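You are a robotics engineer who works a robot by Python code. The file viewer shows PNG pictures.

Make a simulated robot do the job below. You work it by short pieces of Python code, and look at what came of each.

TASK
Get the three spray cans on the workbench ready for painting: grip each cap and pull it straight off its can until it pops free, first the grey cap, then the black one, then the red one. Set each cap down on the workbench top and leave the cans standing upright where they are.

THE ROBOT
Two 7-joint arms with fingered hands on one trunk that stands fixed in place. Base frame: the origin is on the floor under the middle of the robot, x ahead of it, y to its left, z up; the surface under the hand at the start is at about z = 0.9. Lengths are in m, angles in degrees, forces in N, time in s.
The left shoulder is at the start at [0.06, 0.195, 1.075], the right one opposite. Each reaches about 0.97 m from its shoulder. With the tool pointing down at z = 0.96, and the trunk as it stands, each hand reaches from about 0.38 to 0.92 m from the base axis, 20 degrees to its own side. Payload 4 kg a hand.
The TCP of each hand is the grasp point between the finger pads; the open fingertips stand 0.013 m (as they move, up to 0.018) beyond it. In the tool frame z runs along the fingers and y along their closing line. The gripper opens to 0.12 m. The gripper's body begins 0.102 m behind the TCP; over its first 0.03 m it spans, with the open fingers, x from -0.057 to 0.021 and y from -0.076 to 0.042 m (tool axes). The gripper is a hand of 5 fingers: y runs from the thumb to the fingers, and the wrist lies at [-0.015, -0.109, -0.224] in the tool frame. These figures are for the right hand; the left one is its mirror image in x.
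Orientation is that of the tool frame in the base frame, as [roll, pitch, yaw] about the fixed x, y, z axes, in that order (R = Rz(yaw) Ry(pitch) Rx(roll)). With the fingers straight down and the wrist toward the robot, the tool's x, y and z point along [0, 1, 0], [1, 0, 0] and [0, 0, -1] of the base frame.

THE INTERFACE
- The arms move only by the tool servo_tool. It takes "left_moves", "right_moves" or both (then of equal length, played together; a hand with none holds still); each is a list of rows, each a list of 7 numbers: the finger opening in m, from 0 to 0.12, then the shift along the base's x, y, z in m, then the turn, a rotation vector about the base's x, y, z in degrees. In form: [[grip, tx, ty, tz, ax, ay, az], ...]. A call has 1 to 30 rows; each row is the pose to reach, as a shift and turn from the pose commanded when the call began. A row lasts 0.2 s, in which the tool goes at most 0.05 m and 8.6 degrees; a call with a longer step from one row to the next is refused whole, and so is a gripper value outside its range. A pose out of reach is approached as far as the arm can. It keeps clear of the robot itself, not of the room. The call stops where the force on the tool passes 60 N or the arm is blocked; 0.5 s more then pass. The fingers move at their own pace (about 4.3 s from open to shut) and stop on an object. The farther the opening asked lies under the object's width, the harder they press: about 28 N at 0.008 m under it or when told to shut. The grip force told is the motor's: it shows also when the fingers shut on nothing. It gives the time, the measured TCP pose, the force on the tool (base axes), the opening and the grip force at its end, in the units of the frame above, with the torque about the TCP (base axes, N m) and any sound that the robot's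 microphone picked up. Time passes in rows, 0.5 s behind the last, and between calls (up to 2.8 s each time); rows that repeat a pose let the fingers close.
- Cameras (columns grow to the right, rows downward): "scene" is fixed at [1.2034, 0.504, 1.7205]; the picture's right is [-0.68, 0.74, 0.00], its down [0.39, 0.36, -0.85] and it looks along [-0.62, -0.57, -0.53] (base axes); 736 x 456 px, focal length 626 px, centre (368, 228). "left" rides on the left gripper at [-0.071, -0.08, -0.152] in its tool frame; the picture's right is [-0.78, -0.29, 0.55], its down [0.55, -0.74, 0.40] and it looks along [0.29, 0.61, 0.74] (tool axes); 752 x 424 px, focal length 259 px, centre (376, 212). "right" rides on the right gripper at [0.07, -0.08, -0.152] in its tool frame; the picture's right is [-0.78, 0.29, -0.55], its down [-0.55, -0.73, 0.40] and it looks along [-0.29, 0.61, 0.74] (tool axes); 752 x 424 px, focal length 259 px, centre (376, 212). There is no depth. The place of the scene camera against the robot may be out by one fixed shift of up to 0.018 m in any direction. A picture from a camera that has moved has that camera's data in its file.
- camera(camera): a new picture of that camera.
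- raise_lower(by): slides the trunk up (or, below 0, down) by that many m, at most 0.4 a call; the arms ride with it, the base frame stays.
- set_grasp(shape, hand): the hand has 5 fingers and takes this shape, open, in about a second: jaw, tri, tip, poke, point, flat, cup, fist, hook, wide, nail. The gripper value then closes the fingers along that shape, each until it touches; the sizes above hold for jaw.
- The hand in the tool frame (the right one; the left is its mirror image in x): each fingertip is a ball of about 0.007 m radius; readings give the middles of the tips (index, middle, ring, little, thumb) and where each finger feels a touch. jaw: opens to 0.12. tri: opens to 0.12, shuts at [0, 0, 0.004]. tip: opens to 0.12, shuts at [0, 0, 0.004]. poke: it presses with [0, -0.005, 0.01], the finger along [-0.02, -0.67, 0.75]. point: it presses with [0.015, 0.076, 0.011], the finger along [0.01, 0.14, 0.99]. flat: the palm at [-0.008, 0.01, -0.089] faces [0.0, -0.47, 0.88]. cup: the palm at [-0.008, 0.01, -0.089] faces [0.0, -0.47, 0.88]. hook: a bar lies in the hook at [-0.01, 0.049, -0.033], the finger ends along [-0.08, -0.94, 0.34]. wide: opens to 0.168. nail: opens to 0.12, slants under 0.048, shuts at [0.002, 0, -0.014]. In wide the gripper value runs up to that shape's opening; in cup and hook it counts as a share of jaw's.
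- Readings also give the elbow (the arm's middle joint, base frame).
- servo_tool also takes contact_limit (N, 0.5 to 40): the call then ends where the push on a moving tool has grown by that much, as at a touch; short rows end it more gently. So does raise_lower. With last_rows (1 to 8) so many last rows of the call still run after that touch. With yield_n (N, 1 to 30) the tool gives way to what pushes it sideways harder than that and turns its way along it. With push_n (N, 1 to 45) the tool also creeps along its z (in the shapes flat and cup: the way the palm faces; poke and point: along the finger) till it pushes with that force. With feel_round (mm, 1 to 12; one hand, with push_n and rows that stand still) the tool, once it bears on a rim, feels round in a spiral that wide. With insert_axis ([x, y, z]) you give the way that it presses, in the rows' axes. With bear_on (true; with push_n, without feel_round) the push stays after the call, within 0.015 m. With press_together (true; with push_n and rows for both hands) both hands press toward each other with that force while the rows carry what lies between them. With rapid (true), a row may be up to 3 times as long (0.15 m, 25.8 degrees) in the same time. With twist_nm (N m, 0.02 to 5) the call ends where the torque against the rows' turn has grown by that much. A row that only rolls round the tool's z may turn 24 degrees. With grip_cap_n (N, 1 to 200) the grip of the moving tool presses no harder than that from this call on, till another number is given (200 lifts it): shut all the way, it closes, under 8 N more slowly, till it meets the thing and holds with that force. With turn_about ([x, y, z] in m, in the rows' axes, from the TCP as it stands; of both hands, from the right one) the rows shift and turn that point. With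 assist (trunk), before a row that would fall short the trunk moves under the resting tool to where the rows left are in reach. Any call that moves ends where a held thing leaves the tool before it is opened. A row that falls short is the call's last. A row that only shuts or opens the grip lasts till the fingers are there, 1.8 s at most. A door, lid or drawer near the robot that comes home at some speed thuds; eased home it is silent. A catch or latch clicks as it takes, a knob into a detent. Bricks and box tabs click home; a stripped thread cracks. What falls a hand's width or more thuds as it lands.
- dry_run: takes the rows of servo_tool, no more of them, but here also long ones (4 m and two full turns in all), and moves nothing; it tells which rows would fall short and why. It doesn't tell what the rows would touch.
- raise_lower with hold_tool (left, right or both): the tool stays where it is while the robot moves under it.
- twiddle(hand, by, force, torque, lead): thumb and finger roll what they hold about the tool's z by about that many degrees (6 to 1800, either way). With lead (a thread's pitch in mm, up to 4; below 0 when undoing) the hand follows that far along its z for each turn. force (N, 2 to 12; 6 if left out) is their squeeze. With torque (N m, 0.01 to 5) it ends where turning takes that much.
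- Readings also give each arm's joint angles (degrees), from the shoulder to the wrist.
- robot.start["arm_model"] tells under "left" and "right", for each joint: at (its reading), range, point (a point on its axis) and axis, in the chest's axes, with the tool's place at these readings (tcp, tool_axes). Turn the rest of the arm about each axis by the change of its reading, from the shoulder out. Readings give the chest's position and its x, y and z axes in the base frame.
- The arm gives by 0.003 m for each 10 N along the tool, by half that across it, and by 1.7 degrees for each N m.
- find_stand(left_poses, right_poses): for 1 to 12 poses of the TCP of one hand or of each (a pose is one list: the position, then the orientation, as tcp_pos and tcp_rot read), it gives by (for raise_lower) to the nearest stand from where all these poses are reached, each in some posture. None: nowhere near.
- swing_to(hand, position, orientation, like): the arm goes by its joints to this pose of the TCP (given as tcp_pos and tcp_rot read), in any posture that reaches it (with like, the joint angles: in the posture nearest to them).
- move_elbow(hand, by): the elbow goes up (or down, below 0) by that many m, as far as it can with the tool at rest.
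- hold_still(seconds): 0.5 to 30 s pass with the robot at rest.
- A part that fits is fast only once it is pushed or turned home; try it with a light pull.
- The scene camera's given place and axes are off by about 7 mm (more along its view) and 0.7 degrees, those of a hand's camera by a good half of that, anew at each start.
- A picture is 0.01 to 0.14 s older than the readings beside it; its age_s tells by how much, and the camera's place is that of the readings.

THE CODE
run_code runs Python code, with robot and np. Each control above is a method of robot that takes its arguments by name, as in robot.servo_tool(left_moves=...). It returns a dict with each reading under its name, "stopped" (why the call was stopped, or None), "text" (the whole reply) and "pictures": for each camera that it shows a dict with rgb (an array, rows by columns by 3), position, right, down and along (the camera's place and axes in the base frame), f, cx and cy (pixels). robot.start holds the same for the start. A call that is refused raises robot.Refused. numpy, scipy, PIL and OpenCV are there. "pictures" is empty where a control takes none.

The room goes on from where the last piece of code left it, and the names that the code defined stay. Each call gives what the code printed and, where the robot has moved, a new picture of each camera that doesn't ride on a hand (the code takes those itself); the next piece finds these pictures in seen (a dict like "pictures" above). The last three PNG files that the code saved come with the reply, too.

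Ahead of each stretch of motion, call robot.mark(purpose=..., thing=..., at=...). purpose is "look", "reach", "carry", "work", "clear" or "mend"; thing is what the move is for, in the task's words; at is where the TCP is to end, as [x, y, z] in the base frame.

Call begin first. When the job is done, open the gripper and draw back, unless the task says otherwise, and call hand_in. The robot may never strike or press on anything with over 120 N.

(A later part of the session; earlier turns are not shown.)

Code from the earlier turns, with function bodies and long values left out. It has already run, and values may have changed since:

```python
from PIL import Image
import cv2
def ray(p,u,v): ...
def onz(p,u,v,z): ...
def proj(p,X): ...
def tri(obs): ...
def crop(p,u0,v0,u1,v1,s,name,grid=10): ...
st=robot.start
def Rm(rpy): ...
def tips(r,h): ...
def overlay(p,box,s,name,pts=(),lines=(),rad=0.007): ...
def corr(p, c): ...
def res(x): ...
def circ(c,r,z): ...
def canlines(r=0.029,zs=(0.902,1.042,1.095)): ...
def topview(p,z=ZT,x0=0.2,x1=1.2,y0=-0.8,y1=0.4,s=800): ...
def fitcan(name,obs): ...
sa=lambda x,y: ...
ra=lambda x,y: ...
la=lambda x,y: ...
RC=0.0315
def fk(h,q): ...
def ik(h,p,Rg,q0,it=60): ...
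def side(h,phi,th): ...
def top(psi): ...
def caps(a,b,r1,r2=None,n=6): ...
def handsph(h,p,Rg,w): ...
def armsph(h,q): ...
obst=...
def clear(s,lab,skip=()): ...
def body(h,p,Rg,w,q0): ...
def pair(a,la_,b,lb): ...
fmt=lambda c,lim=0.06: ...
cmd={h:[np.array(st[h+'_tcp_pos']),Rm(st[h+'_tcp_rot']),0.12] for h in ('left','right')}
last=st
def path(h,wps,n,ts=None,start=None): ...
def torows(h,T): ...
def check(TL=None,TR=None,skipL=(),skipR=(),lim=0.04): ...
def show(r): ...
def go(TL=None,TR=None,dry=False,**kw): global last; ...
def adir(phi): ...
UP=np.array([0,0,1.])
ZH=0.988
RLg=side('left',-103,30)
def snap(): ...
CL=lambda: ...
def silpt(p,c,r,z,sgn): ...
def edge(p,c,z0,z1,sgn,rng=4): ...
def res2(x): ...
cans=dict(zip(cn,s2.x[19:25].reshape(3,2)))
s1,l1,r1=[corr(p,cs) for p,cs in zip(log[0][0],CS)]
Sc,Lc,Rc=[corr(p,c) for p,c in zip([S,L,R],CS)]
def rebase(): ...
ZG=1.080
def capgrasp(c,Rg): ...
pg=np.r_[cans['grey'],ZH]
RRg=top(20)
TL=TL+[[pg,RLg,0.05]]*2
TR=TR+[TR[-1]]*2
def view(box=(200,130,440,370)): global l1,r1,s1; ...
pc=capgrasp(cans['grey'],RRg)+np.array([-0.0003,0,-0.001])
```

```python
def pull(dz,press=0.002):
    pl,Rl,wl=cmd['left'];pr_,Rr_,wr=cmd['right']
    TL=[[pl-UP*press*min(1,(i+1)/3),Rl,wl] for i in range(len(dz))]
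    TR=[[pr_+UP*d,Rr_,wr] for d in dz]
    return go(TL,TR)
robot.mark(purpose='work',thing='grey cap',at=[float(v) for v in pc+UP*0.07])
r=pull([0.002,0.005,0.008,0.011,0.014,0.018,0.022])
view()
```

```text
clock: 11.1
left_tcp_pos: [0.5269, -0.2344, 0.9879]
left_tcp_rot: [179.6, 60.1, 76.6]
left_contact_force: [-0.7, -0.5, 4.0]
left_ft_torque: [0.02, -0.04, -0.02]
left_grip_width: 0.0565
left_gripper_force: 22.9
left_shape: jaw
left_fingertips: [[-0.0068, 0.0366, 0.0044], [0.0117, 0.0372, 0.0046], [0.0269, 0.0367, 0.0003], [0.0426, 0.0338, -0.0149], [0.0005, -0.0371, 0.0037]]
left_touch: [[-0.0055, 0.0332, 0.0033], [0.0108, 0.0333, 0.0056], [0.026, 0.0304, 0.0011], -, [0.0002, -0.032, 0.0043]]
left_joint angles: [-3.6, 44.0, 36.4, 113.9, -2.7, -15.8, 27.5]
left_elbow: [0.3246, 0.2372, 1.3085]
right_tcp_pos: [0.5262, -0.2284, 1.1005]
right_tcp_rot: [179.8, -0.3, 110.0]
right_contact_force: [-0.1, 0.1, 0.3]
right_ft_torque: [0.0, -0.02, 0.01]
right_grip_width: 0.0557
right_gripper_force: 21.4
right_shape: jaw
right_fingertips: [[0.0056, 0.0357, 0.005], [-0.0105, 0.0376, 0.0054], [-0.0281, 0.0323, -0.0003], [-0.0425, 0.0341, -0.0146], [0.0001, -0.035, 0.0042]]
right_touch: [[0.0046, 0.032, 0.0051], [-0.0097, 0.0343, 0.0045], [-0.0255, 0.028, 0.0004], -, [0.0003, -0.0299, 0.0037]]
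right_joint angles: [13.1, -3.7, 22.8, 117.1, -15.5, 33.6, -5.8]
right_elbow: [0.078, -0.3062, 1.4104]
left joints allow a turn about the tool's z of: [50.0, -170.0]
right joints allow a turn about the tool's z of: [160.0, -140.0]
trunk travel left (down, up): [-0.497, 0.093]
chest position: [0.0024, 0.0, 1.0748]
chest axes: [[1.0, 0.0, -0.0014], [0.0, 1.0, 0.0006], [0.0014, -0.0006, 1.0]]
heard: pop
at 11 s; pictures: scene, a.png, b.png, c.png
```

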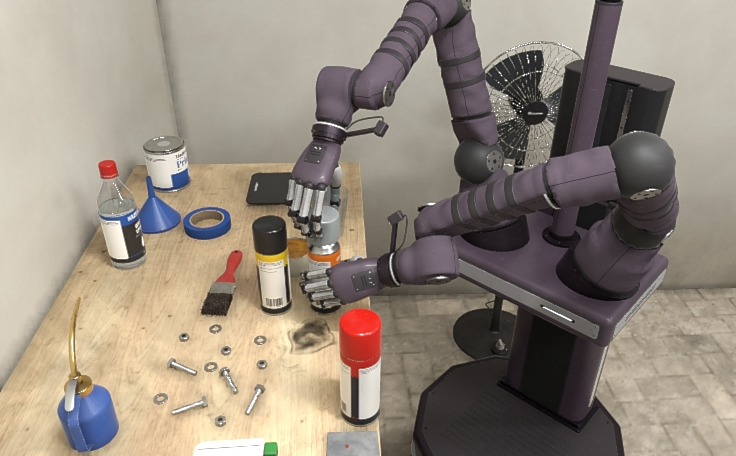

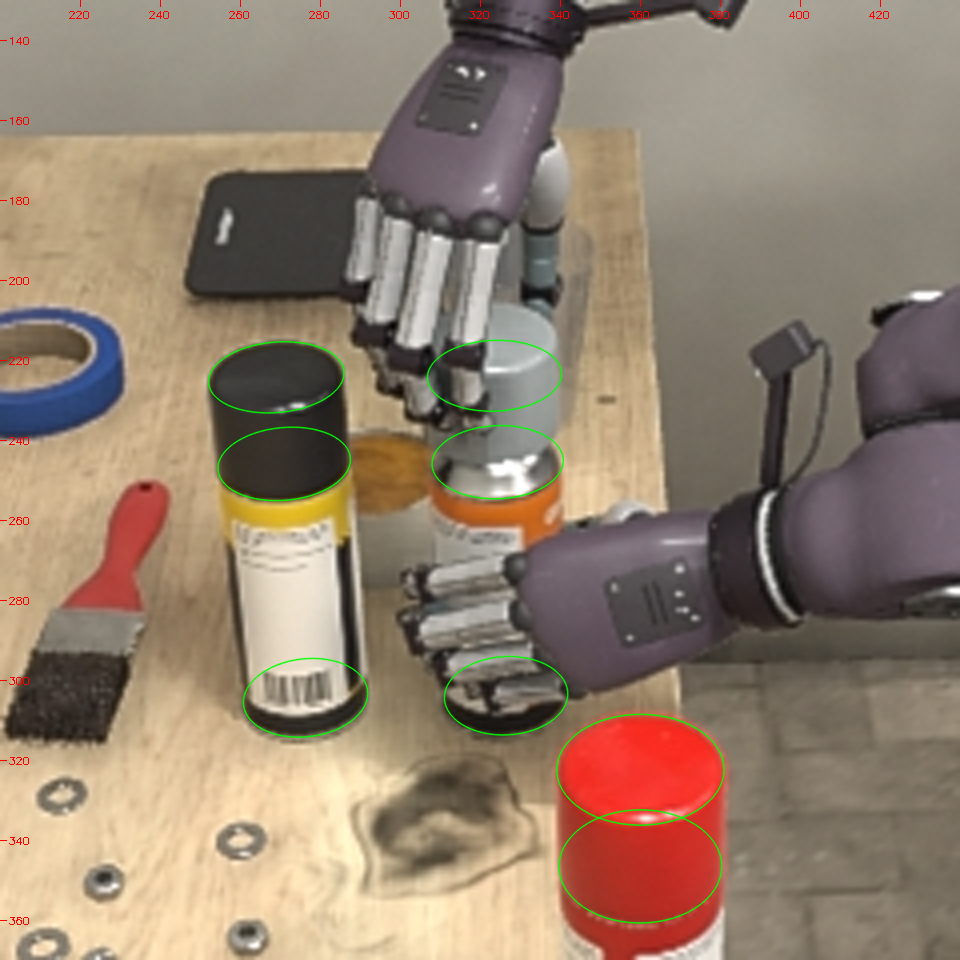

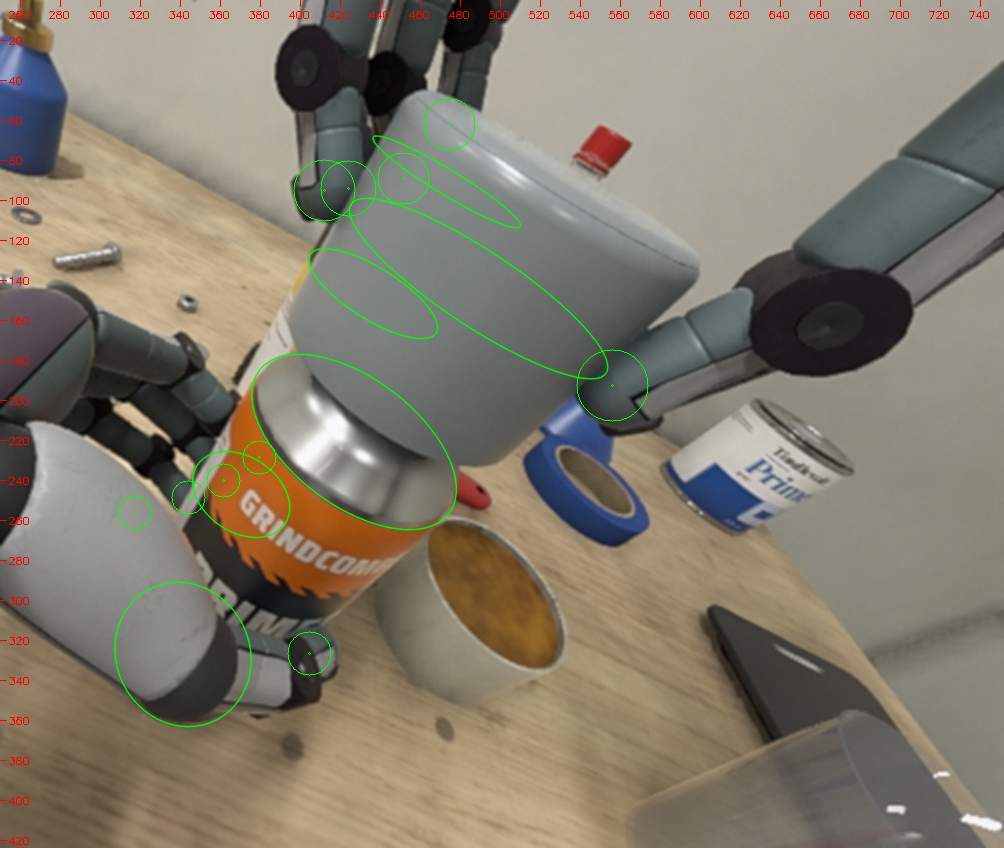

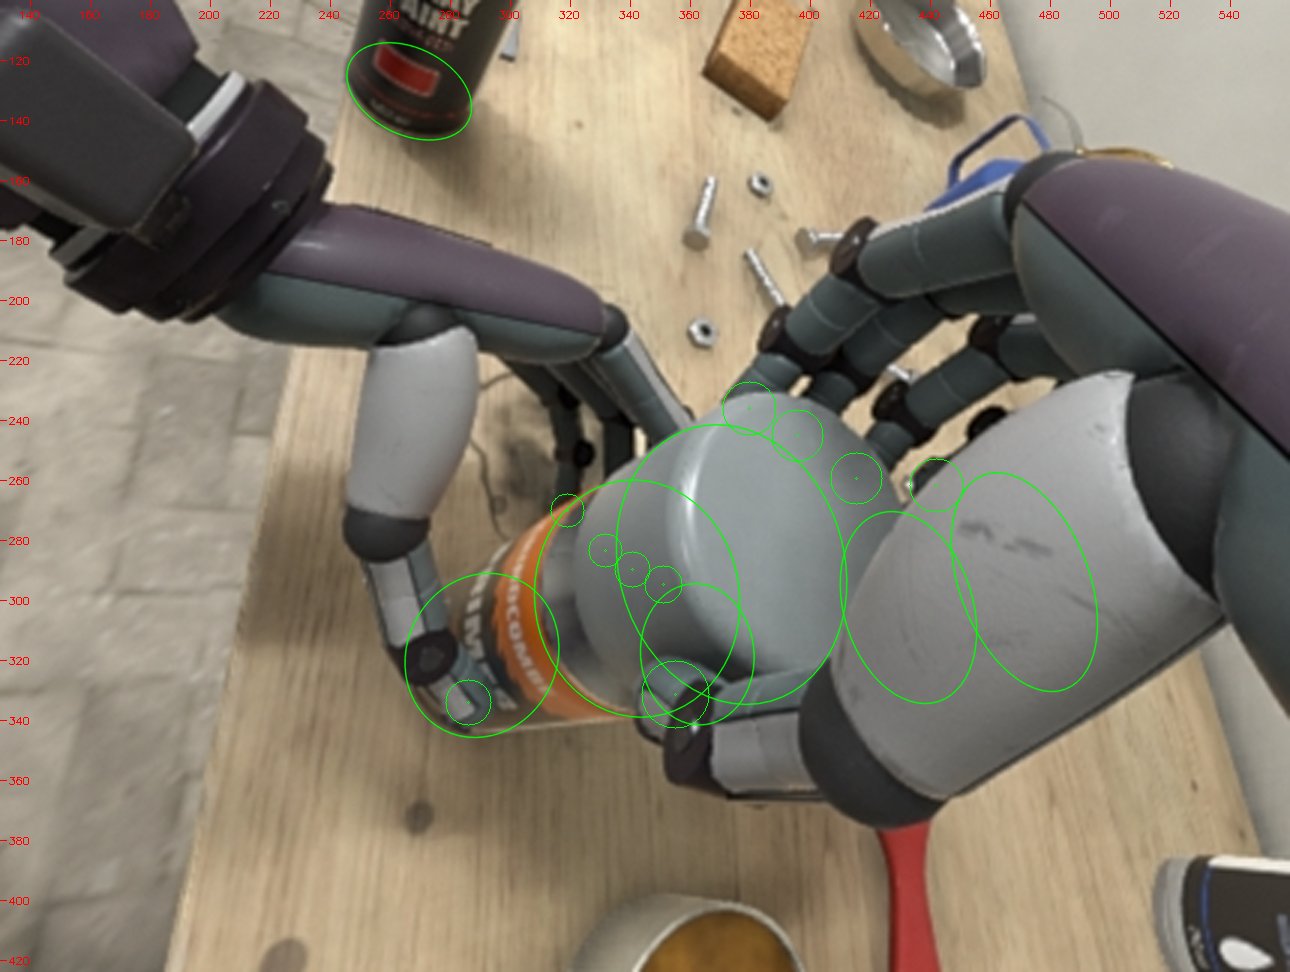

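```python
def drawsph(p,sph,name,box=(200,0,736,400),s=2.5):
    u0,v0,u1,v1=box
    im=cv2.resize(p['rgb'][v0:v1,u0:u1],None,fx=s,fy=s,interpolation=cv2.INTER_CUBIC).copy()
    for X in sph:
        q=proj(p,X[:3])[0]; z=(X[:3]-p['position'])@p['along']
        if z>0.03: cv2.circle(im,(int((q[0]-u0)*s),int((q[1]-v0)*s)),max(1,int(X[3]*p['f']/z*s)),(0,255,0),1)
    Image.fromarray(im).save(name)
def allsph(rd):
    o=[]
    for h in ('left','right'):
        q=rd[h+'_joint angles'];_,_,pts,axs=fk(h,q)
        o+=[armsph(h,q)[0][8:],handsph(h,np.array(rd[h+'_tcp_pos']),Rm(rd[h+'_tcp_rot']),rd[h+'_grip_width'])[0][-13:]]
        o.append(np.array([np.r_[pts[5]+axs[5]*d,0.003 if d>0 else 0.001] for d in np.arange(-0.1,0.101,0.02)]))
        print(h,pts[5],axs[5])
    return np.vstack(o)
drawsph(Sc,allsph(st),'a.png');drawsph(s1,allsph(last),'b.png')
```

```text
left [0.4515 0.0626 1.4628] [0.611  0.6432 0.4615]
right [ 0.3381 -0.3679  1.5126] [ 0.0015  1.     -0.0003]
left [ 0.465  -0.0118  1.0861] [ 0.5169  0.581  -0.6287]
right [ 0.4258 -0.2796  1.3251] [-0.2665  0.9617  0.0641]
at 11 s; pictures: a.png, b.png
```

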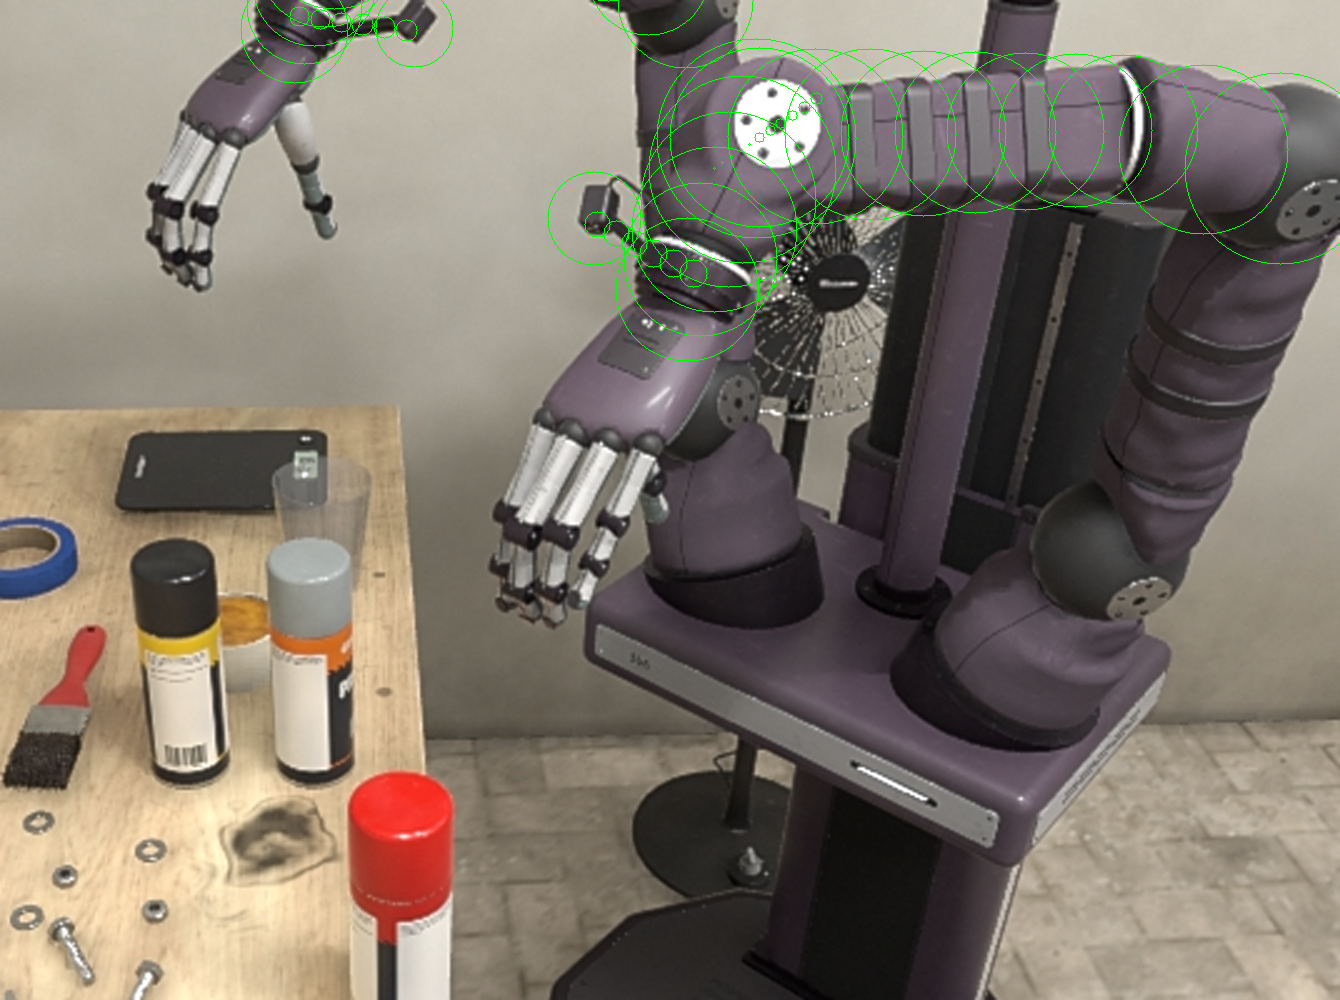

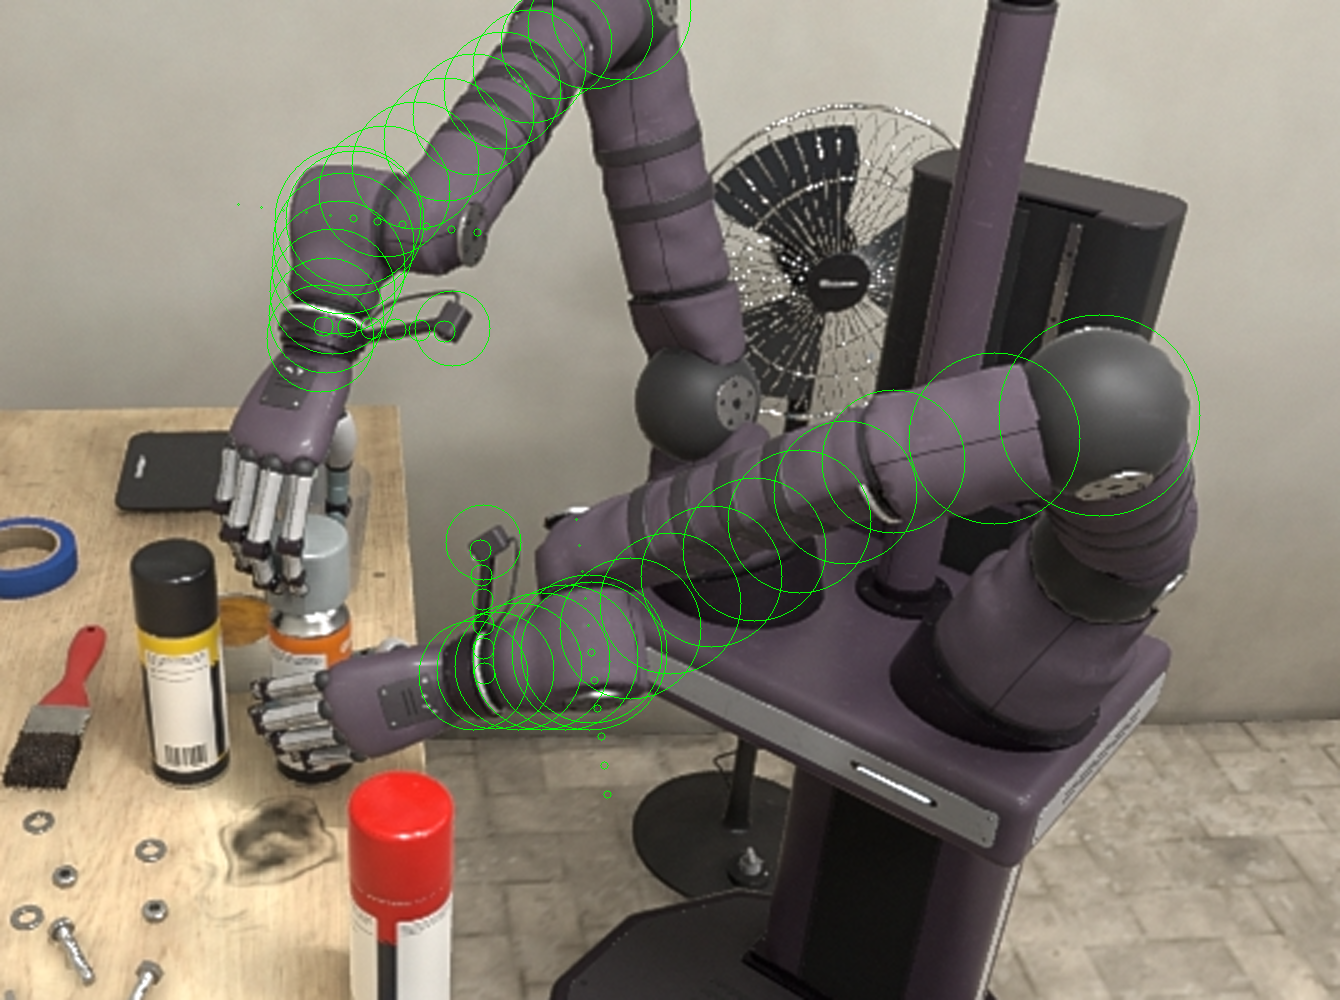

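```python
def armsph(h,q):
    _,_,pts,axs=fk(h,q);sg=-1 if h=='left' else 1
    o=caps(pts[1],pts[3],0.06,0.06,8)+caps(pts[3],pts[4],0.06,0.045,3)+caps(pts[4],pts[5]+sg*0.062*axs[5],0.043,0.043,8)
    return np.array(o),['arm']*len(o)
pb=np.r_[cans['black'],ZH]
for phi,th in [(-112,30),(-116,32),(-120,32),(-120,36)]:
    a,la_,q,e=body('left',pb,side('left',phi,th),0.08,last['left_joint angles'])
    print(phi,th,q.round(),fmt(clear(a,la_),0.08))
    for psi in (-30,-15,0):
        b,lb,q,e=body('right',capgrasp(cans['black'],top(psi)),top(psi),0.085,last['right_joint angles'])
        cam=[i for i,l in enumerate(lb) if l=='cam']
        print('   ',psi,fmt(clear(b,lb)),pair(a,la_,b,lb),pair(a,la_,b[cam],['cam']*len(cam)),q.round())
```

```text
-112 30 [ -6.  61.  41.  86. -15.   4.  27.] grey:9(thumb) black:5(thumb) red:55(flange) cup:64(thumb) bench:47(finger)
    -30 grey:13(thumb) black:4(thumb) (np.float64(0.0424000766716608), 'finger', 'finger') (np.float64(0.05349274770601031), 'cam', 'cam') [ 16.   9.  23. 114. -67.  45.  75.]
    -15 grey:20(thumb) black:4(thumb) (np.float64(0.03439101706939824), 'finger', 'finger') (np.float64(0.058263146563902524), 'cam', 'cam') [ 16.   7.  21. 114. -58.  36.  54.]
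    0 grey:30(thumb) black:4(thumb) (np.float64(0.02723016315109015), 'finger', 'finger') (np.float64(0.07135593881651833), 'cam', 'cam') [ 17.   7.  20. 110. -40.  31.  24.]
-116 32 [ -5.  63.  44.  83. -18.  10.  26.] grey:11(thumb) black:5(thumb) red:45(flange) cup:67(thumb) bench:48(finger)
    -30 grey:13(thumb) black:4(thumb) (np.float64(0.038033115361204455), 'finger', 'finger') (np.float64(0.049593685722912215), 'cam', 'cam') [ 16.   9.  23. 114. -67.  45.  75.]
    -15 grey:20(thumb) black:4(thumb) (np.float64(0.03068989080745737), 'finger', 'finger') (np.float64(0.055983383043213306), 'cam', 'cam') [ 16.   7.  21. 114. -58.  36.  54.]
    0 grey:30(thumb) black:4(thumb) (np.float64(0.023037909706407973), 'finger', 'finger') (np.float64(0.07025618153492472), 'cam', 'cam') [ 17.   7.  20. 110. -40.  31.  24.]
-120 32 [ -2.  67.  49.  80. -22.  17.  24.] grey:12(thumb) black:5(thumb) red:34(flange) cup:70(thumb) bench:48(finger)
    -30 grey:13(thumb) black:4(thumb) (np.float64(0.035831686157861024), 'finger', 'finger') (np.float64(0.05037817291421977), 'cam', 'cam') [ 16.   9.  23. 114. -67.  45.  75.]
    -15 grey:20(thumb) black:4(thumb) (np.float64(0.028346315614418104), 'finger', 'finger') (np.float64(0.0591421091789853), 'cam', 'cam') [ 16.   7.  21. 114. -58.  36.  54.]
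    0 grey:30(thumb) black:4(thumb) (np.float64(0.021642632002710844), 'finger', 'finger') (np.float64(0.07499731731801362), 'cam', 'cam') [ 17.   7.  20. 110. -40.  31.  24.]
-120 36 [ -6.  64.  44.  79. -20.  17.  24.] grey:12(thumb) black:5(thumb) red:42(flange) cup:70(thumb) bench:51(finger)
    -30 grey:13(thumb) black:4(thumb) (np.float64(0.031800413231556836), 'finger', 'finger') (np.float64(0.042512371617129424), 'cam', 'cam') [ 16.   9.  23. 114. -67.  45.  75.]
    -15 grey:20(thumb) black:4(thumb) (np.float64(0.023387954393155323), 'finger', 'finger') (np.float64(0.04937397731707635), 'cam', 'cam') [ 16.   7.  21. 114. -58.  36.  54.]
    0 grey:30(thumb) black:4(thumb) (np.float64(0.01625082659434769), 'finger', 'finger') (np.float64(0.06394777651154837), 'cam', 'cam') [ 17.   7.  20. 110. -40.  31.  24.]
at 11 s; pictures: none, as the robot has not moved
```

```python
def bythumb(az,rad,z,phi,th,w):
    Rg=side('left',phi,th);T=np.r_[cans['grey'],z]+rad*adir(az)
    return (T+(w/2+0.008)*Rg[:,1]-0.004*Rg[:,2],Rg,w)
RLb=side('left',-113,31);WO=0.084
p0=np.array(last['left_tcp_pos'])
wp=[bythumb(125,0.059,1.005,-102,32,WO),bythumb(80,0.06,1.02,-102,34,WO),bythumb(40,0.06,1.025,-104,35,WO),bythumb(5,0.058,1.02,-108,35,WO)]
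TLa=path('left',wp,14,start=[p0,RLg,WO])
spot={'grey':np.array([0.685,-0.505]),'black':np.array([0.765,-0.445]),'red':np.array([0.655,-0.125])}
RRb=top(-5)
pr0=cmd['right'][0]
TR1=[[pr0+UP*d,RRg,0.05] for d in (0.006,0.018,0.034,0.048,0.056)]
TRa=path('right',[(np.r_[0.585,-0.33,1.165],top(10),0.05),(np.r_[0.645,-0.435,1.13],top(1),0.05),(np.r_[spot['grey']+[-0.003,0.005],1.02],RRb,0.05),(np.r_[spot['grey'],0.945],RRb,0.05)],16,start=TR1[-1])
TLa=path('left',wp,16,start=[p0,RLg,WO])
check(TLa,TRa,lim=0.06)
TLb=path('left',[bythumb(-30,0.054,1.003,-111,33,WO),(pb,RLb,0.08)],8,start=TLa[-1])
check(TLb,[TRa[-1]]*8,lim=0.06)
print(robot.find_stand(right_poses=[list(map(float,np.r_[spot[k],0.932,180,0,85])) for k in spot])['text'])
```

```text
0 L [ 0.527 -0.232  0.989] grey:7(thumb) black:19(finger) bench:48(finger) | R [ 0.528 -0.234  1.158] grey:38(finger) black:52(finger) | pair 88 palm finger 
1 L [ 0.527 -0.225  0.991] grey:8(finger) black:25(finger) bench:51(finger) | R [ 0.535 -0.247  1.16 ] grey:41(finger) black:48(finger) | pair 99 palm finger 
2 L [ 0.529 -0.216  0.995] grey:8(finger) black:33(finger) bench:55(finger) | R [ 0.547 -0.266  1.163] grey:46(thumb) black:44(finger) | pair 116 finger finger 
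3 L [ 0.533 -0.205  0.999] grey:13(finger) black:43(finger) bench:59(finger) | R [ 0.562 -0.29   1.164] grey:56(thumb) black:44(finger) | pair 135 finger finger 
4 L [ 0.538 -0.195  1.004] grey:18(thumb) black:52(finger) | R [ 0.579 -0.32   1.165] black:45(finger) | pair 158 finger finger 
5 L [ 0.546 -0.189  1.01 ] grey:18(thumb) black:57(finger) | R [ 0.598 -0.353  1.163] black:46(finger) | pair 182 finger finger 
6 L [ 0.561 -0.184  1.015] grey:16(thumb) | R [ 0.619 -0.389  1.153]  | pair 206 finger finger 
7 L [ 0.578 -0.181  1.02 ] grey:17(thumb) red:59(palm) | R [ 0.638 -0.423  1.137]  | pair 229 finger finger 
8 L [ 0.594 -0.182  1.024] grey:19(thumb) red:50(palm) | R [ 0.654 -0.451  1.117]  | pair 245 finger finger 
9 L [ 0.61  -0.19   1.026] grey:19(thumb) red:38(flange) | R [ 0.668 -0.475  1.084]  | pair 252 finger thumb 
10 L [ 0.62  -0.201  1.027] grey:18(thumb) red:31(flange) | R [ 0.678 -0.493  1.048]  | pair 236 finger cam 
11 L [ 0.626 -0.211  1.027] grey:18(thumb) red:27(flange) | R [ 0.682 -0.501  1.016]  | pair 212 finger cam 
12 L [ 0.63  -0.222  1.026] grey:17(thumb) black:54(thumb) red:23(flange) | R [ 0.684 -0.503  0.988]  | pair 190 finger cam 
13 L [ 0.632 -0.231  1.024] grey:17(thumb) black:46(thumb) red:22(flange) | R [ 0.685 -0.505  0.965] bench:45(finger) | pair 173 finger cam 
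14 L [ 0.633 -0.238  1.023] grey:17(thumb) black:40(thumb) red:22(flange) | R [ 0.685 -0.505  0.95 ] black:58(cam) bench:30(finger) | pair 161 finger cam 
15 L [ 0.633 -0.24   1.022] grey:17(thumb) black:38(thumb) red:22(flange) | R [ 0.685 -0.505  0.945] black:57(cam) bench:25(finger) | pair 157 finger cam 
0 L [ 0.632 -0.243  1.021] grey:16(thumb) black:35(thumb) red:22(flange) | R [ 0.685 -0.505  0.945] black:57(cam) bench:25(finger) | pair 155 finger cam 
1 L [ 0.63  -0.252  1.017] grey:15(thumb) black:28(thumb) red:21(flange) | R [ 0.685 -0.505  0.945] black:57(cam) bench:25(finger) | pair 148 finger cam 
2 L [ 0.626 -0.263  1.011] grey:13(thumb) black:19(thumb) red:23(flange) | R [ 0.685 -0.505  0.945] black:57(cam) bench:25(finger) | pair 140 finger cam 
3 L [ 0.621 -0.275  1.005] grey:13(thumb) black:10(thumb) red:27(flange) | R [ 0.685 -0.505  0.945] black:57(cam) bench:25(finger) | pair 132 finger cam 
4 L [ 0.614 -0.287  0.998] grey:12(thumb) black:5(thumb) red:35(flange) bench:59(finger) | R [ 0.685 -0.505  0.945] black:57(cam) bench:25(finger) | pair 125 finger cam 
5 L [ 0.606 -0.297  0.993] grey:11(thumb) black:4(thumb) red:44(flange) bench:53(finger) | R [ 0.685 -0.505  0.945] black:57(cam) bench:25(finger) | pair 119 finger cam 
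6 L [ 0.6   -0.304  0.989] grey:11(thumb) black:5(thumb) red:50(flange) bench:49(finger) | R [ 0.685 -0.505  0.945] black:57(cam) bench:25(finger) | pair 116 finger cam 
7 L [ 0.598 -0.306  0.988] grey:10(thumb) black:5(thumb) red:53(flange) bench:48(finger) | R [ 0.685 -0.505  0.945] black:57(cam) bench:25(finger) | pair 115 finger cam 
by: 0.0
at 11 s; pictures: scene
```

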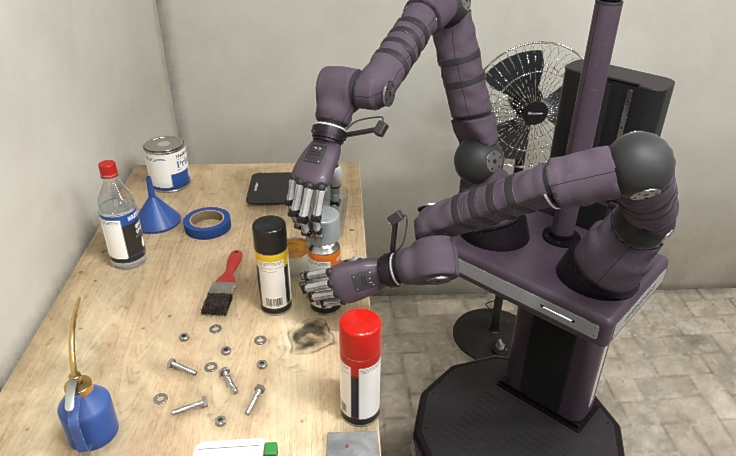

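```python
wp=[bythumb(125,0.059,1.008,-102,32,WO),bythumb(80,0.06,1.03,-102,35,WO),bythumb(45,0.06,1.04,-103,36,WO),bythumb(15,0.058,1.04,-106,36,WO)]
pl=cmd['left'][0]
TL=[[pl,RLg,WO]]*7+path('left',wp,15,start=[pl,RLg,WO])
TR=path('right',[(pr0+UP*0.048,RRg,0.05),(np.r_[0.565,-0.295,1.17],top(13),0.05),(np.r_[0.645,-0.435,1.13],top(1),0.05),(np.r_[spot['grey']+[-0.003,0.005],1.02],RRb,0.05),(np.r_[spot['grey'],0.942],RRb,0.05)],22,ts=[0.15,0.34,0.62,0.84,1])
check(TL,TR,lim=0.05)
def capcheck(T,skip=()):
    o=[]
    for p,_,_ in T:
        d=[max(np.hypot(p[0]-x,p[1]-y)-r-RC,p[2]-0.031-zt) for k,(x,y,r,zt) in obst.items() if k not in skip];o.append(round(min(d)*1000))
    print('cap clearance',o)
capcheck(TR,['grey']);go(TL,TR,dry=True)
```

```text
0 L [ 0.526 -0.234  0.986] grey:6(thumb) black:18(finger) bench:46(finger) | R [ 0.525 -0.23   1.103] grey:-2(finger) black:18(finger) | pair 43 palm finger 
1 L [ 0.526 -0.234  0.986] grey:6(thumb) black:18(finger) bench:46(finger) | R [ 0.525 -0.23   1.11 ] grey:-2(finger) black:22(finger) | pair 48 palm finger 
2 L [ 0.526 -0.234  0.986] grey:6(thumb) black:18(finger) bench:46(finger) | R [ 0.525 -0.23   1.121] grey:3(finger) black:30(finger) | pair 56 palm finger 
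3 L [ 0.526 -0.234  0.986] grey:6(thumb) black:18(finger) bench:46(finger) | R [ 0.525 -0.23   1.134] grey:14(finger) black:38(finger) | pair 67 palm finger 
4 L [ 0.526 -0.234  0.986] grey:6(thumb) black:18(finger) bench:46(finger) | R [ 0.525 -0.23   1.145] grey:26(finger) black:45(finger) | pair 77 palm finger 
5 L [ 0.526 -0.234  0.986] grey:6(thumb) black:18(finger) bench:46(finger) | R [ 0.527 -0.233  1.154] grey:35(finger) black:50(finger) | pair 86 palm finger 
6 L [ 0.526 -0.234  0.986] grey:6(thumb) black:18(finger) bench:46(finger) | R [ 0.538 -0.251  1.163] grey:44(finger) black:49(finger) | pair 103 palm finger 
7 L [ 0.527 -0.231  0.987] grey:8(thumb) black:20(finger) bench:47(finger) | R [ 0.555 -0.278  1.169] black:49(finger) | pair 127 finger finger 
8 L [ 0.527 -0.225  0.99 ] grey:8(finger) black:26(finger) bench:50(finger) | R [ 0.571 -0.306  1.17 ] black:50(finger) | pair 146 finger finger 
9 L [ 0.529 -0.215  0.995] grey:8(finger) black:35(finger) | R [ 0.591 -0.34   1.164] black:45(finger) | pair 169 finger finger 
10 L [ 0.533 -0.204  1.   ] grey:13(finger) black:44(finger) | R [ 0.612 -0.377  1.155]  | pair 197 finger finger 
11 L [ 0.539 -0.194  1.007] grey:18(thumb) | R [ 0.632 -0.413  1.141]  | pair 220 finger thumb 
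12 L [ 0.548 -0.188  1.014] grey:18(thumb) | R [ 0.648 -0.441  1.126]  | pair 238 finger thumb 
13 L [ 0.563 -0.184  1.022] grey:16(thumb) | R [ 0.662 -0.465  1.099]  | pair 253 finger thumb 
14 L [ 0.58  -0.181  1.03 ] grey:17(thumb) | R [ 0.674 -0.486  1.064]  | pair 250 finger cam 
15 L [ 0.595 -0.182  1.036] grey:19(thumb) red:50(palm) | R [ 0.681 -0.498  1.032]  | pair 233 finger cam 
16 L [ 0.61  -0.191  1.041] grey:18(thumb) red:43(flange) | R [ 0.683 -0.501  1.006]  | pair 213 finger cam 
17 L [ 0.62  -0.2    1.042] grey:18(thumb) red:39(flange) | R [ 0.684 -0.503  0.984]  | pair 198 finger cam 
18 L [ 0.626 -0.21   1.042] grey:18(thumb) red:36(flange) | R [ 0.685 -0.504  0.967] bench:47(finger) | pair 183 finger cam 
19 L [ 0.629 -0.219  1.042] grey:17(thumb) red:35(flange) | R [ 0.685 -0.505  0.953] bench:33(finger) | pair 171 finger cam 
20 L [ 0.631 -0.226  1.042] grey:17(thumb) red:35(flange) | R [ 0.685 -0.505  0.945] bench:25(finger) | pair 162 finger cam 
21 L [ 0.631 -0.228  1.042] grey:17(thumb) black:48(thumb) red:35(flange) | R [ 0.685 -0.505  0.942] bench:22(finger) | pair 159 finger cam 
cap clearance [42, 42, 42, 42, 42, 38, 30, 36, 37, 31, 22, 49, 81, 109, 126, 113, 109, 107, 106, 105, 105, 105]
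every row is in reach
left fingertips at the last pose, as now bent (base frame): [[0.666, -0.245, 1.044], [0.669, -0.235, 1.031], [0.671, -0.222, 1.021], [0.675, -0.201, 1.017], [0.596, -0.22, 1.04]]
right fingertips at the last pose, as now bent (base frame): [[0.722, -0.5, 0.937], [0.723, -0.517, 0.937], [0.715, -0.534, 0.942], [0.716, -0.548, 0.957], [0.651, -0.5, 0.938]]
at 11 s; pictures: scene
```

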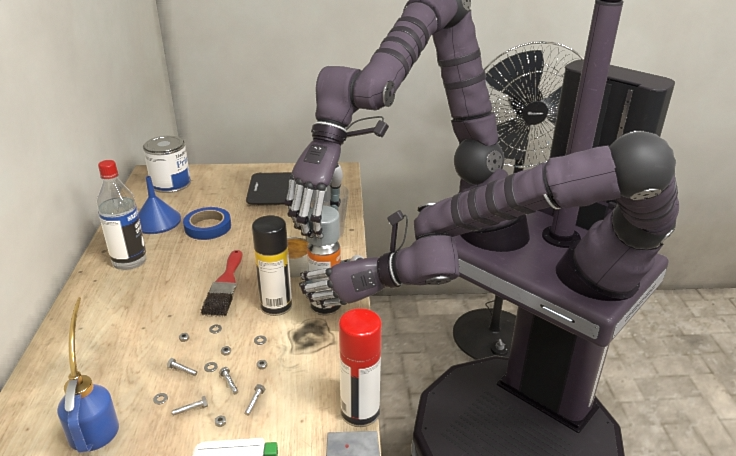

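```python
robot.mark(purpose='carry',thing='grey cap',at=[0.685,-0.505,0.932])
r=go(TL,TR)
def setdown(d=0.018):
    p,Rg,w=cmd['right']
    return go(None,[[p-UP*x,Rg,w] for x in np.arange(0.003,d+1e-6,0.003)],contact_limit=2.5)
if not r['stopped']: r=setdown()
def view(box=(120,130,440,400),lb=(0,0,752,424),rb=(0,0,752,424)):
    global s1,l1,r1
    s1,l1,r1=snap()
    T=list(tips(last,'left'))+list(tips(last,'right'))
    overlay(s1,box,4,'a.png',[],CL())
    overlay(l1,lb,2,'b.png',T,CL())
    overlay(r1,rb,2,'c.png',T,CL())
view()
```

```text
clock: 17.8
left_tcp_pos: [0.6326, -0.2281, 1.0442]
left_tcp_rot: [-179.5, 54.0, 74.7]
left_contact_force: [0.2, 0.0, 0.7]
left_ft_torque: [0.0, -0.03, -0.02]
left_grip_width: 0.0853
left_gripper_force: 0.0
left_shape: jaw
left_fingertips: [[-0.0055, 0.0495, 0.0051], [0.0108, 0.0498, 0.0053], [0.0277, 0.05, -0.0004], [0.0415, 0.0517, -0.0151], [-0.0007, -0.051, 0.0035]]
left_joint angles: [-7.3, 46.8, 33.1, 89.6, -9.1, 8.8, 29.8]
left_elbow: [0.3319, 0.2144, 1.2989]
right_tcp_pos: [0.6853, -0.5025, 0.9409]
right_tcp_rot: [-180.0, 0.0, 85.1]
right_contact_force: [0.4, -0.5, 0.0]
right_ft_torque: [0.01, 0.01, -0.01]
right_grip_width: 0.0561
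right_gripper_force: 20.8
right_shape: jaw
right_fingertips: [[0.0056, 0.0357, 0.005], [-0.0105, 0.0376, 0.0054], [-0.0264, 0.0323, 0.0001], [-0.0425, 0.0341, -0.0146], [0.0001, -0.035, 0.0042]]
right_touch: [[0.0048, 0.0325, 0.0055], [-0.0102, 0.033, 0.0041], [-0.0247, 0.0284, 0.0003], -, [0.0001, -0.0309, 0.0038]]
right_joint angles: [25.8, 32.8, 7.4, 79.8, -20.4, 25.9, -8.1]
right_elbow: [0.2628, -0.3746, 1.3057]
left joints allow a turn about the tool's z of: [110.0, -100.0]
right joints allow a turn about the tool's z of: [120.0, -60.0]
trunk travel left (down, up): [-0.497, 0.093]
chest position: [0.0032, -0.0019, 1.0753]
chest axes: [[1.0, 0.0, -0.0025], [0.0, 1.0, 0.0012], [0.0025, -0.0012, 1.0]]
clock: 19.5
left_tcp_pos: [0.6326, -0.2281, 1.0441]
left_tcp_rot: [-179.5, 54.0, 74.7]
left_contact_force: [-0.2, 0.5, 0.3]
left_ft_torque: [-0.01, 0.0, -0.02]
left_grip_width: 0.0853
left_gripper_force: 0.0
left_shape: jaw
left_fingertips: [[-0.0055, 0.0495, 0.0051], [0.0108, 0.0498, 0.0053], [0.0277, 0.05, -0.0004], [0.0415, 0.0517, -0.0151], [-0.0007, -0.051, 0.0035]]
left_joint angles: [-7.3, 46.8, 33.1, 89.5, -9.2, 8.8, 29.8]
left_elbow: [0.3353, 0.2142, 1.2985]
right_tcp_pos: [0.687, -0.5034, 0.9325]
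right_tcp_rot: [-180.0, -0.1, 85.1]
right_contact_force: [-0.5, 0.4, 1.4]
right_ft_torque: [0.09, -0.04, 0.0]
right_grip_width: 0.056
right_gripper_force: 21.5
right_shape: jaw
right_fingertips: [[0.0042, 0.0356, 0.0051], [-0.0105, 0.0376, 0.0054], [-0.0264, 0.0323, 0.0001], [-0.0425, 0.0341, -0.0146], [0.0001, -0.035, 0.0042]]
right_touch: [[0.0041, 0.0321, 0.0055], [-0.0104, 0.033, 0.006], [-0.0252, 0.0275, 0.0009], -, [-0.0004, -0.0302, 0.0041]]
right_joint angles: [26.1, 33.6, 7.3, 79.8, -20.3, 25.1, -8.3]
right_elbow: [0.2663, -0.3798, 1.2983]
right joints allow a turn about the tool's z of: [120.0, -60.0]
trunk travel left (down, up): [-0.497, 0.093]
chest position: [0.0031, -0.0018, 1.0753]
chest axes: [[1.0, 0.0, -0.0024], [0.0, 1.0, 0.0011], [0.0024, -0.0011, 1.0]]
stopped in row 6 (right hand): the force on the tool changed by as much as was asked; the commanded pose now lies on the row's line, as far along as the tool got
at 19 s; pictures: scene, a.png, b.png, c.png
```

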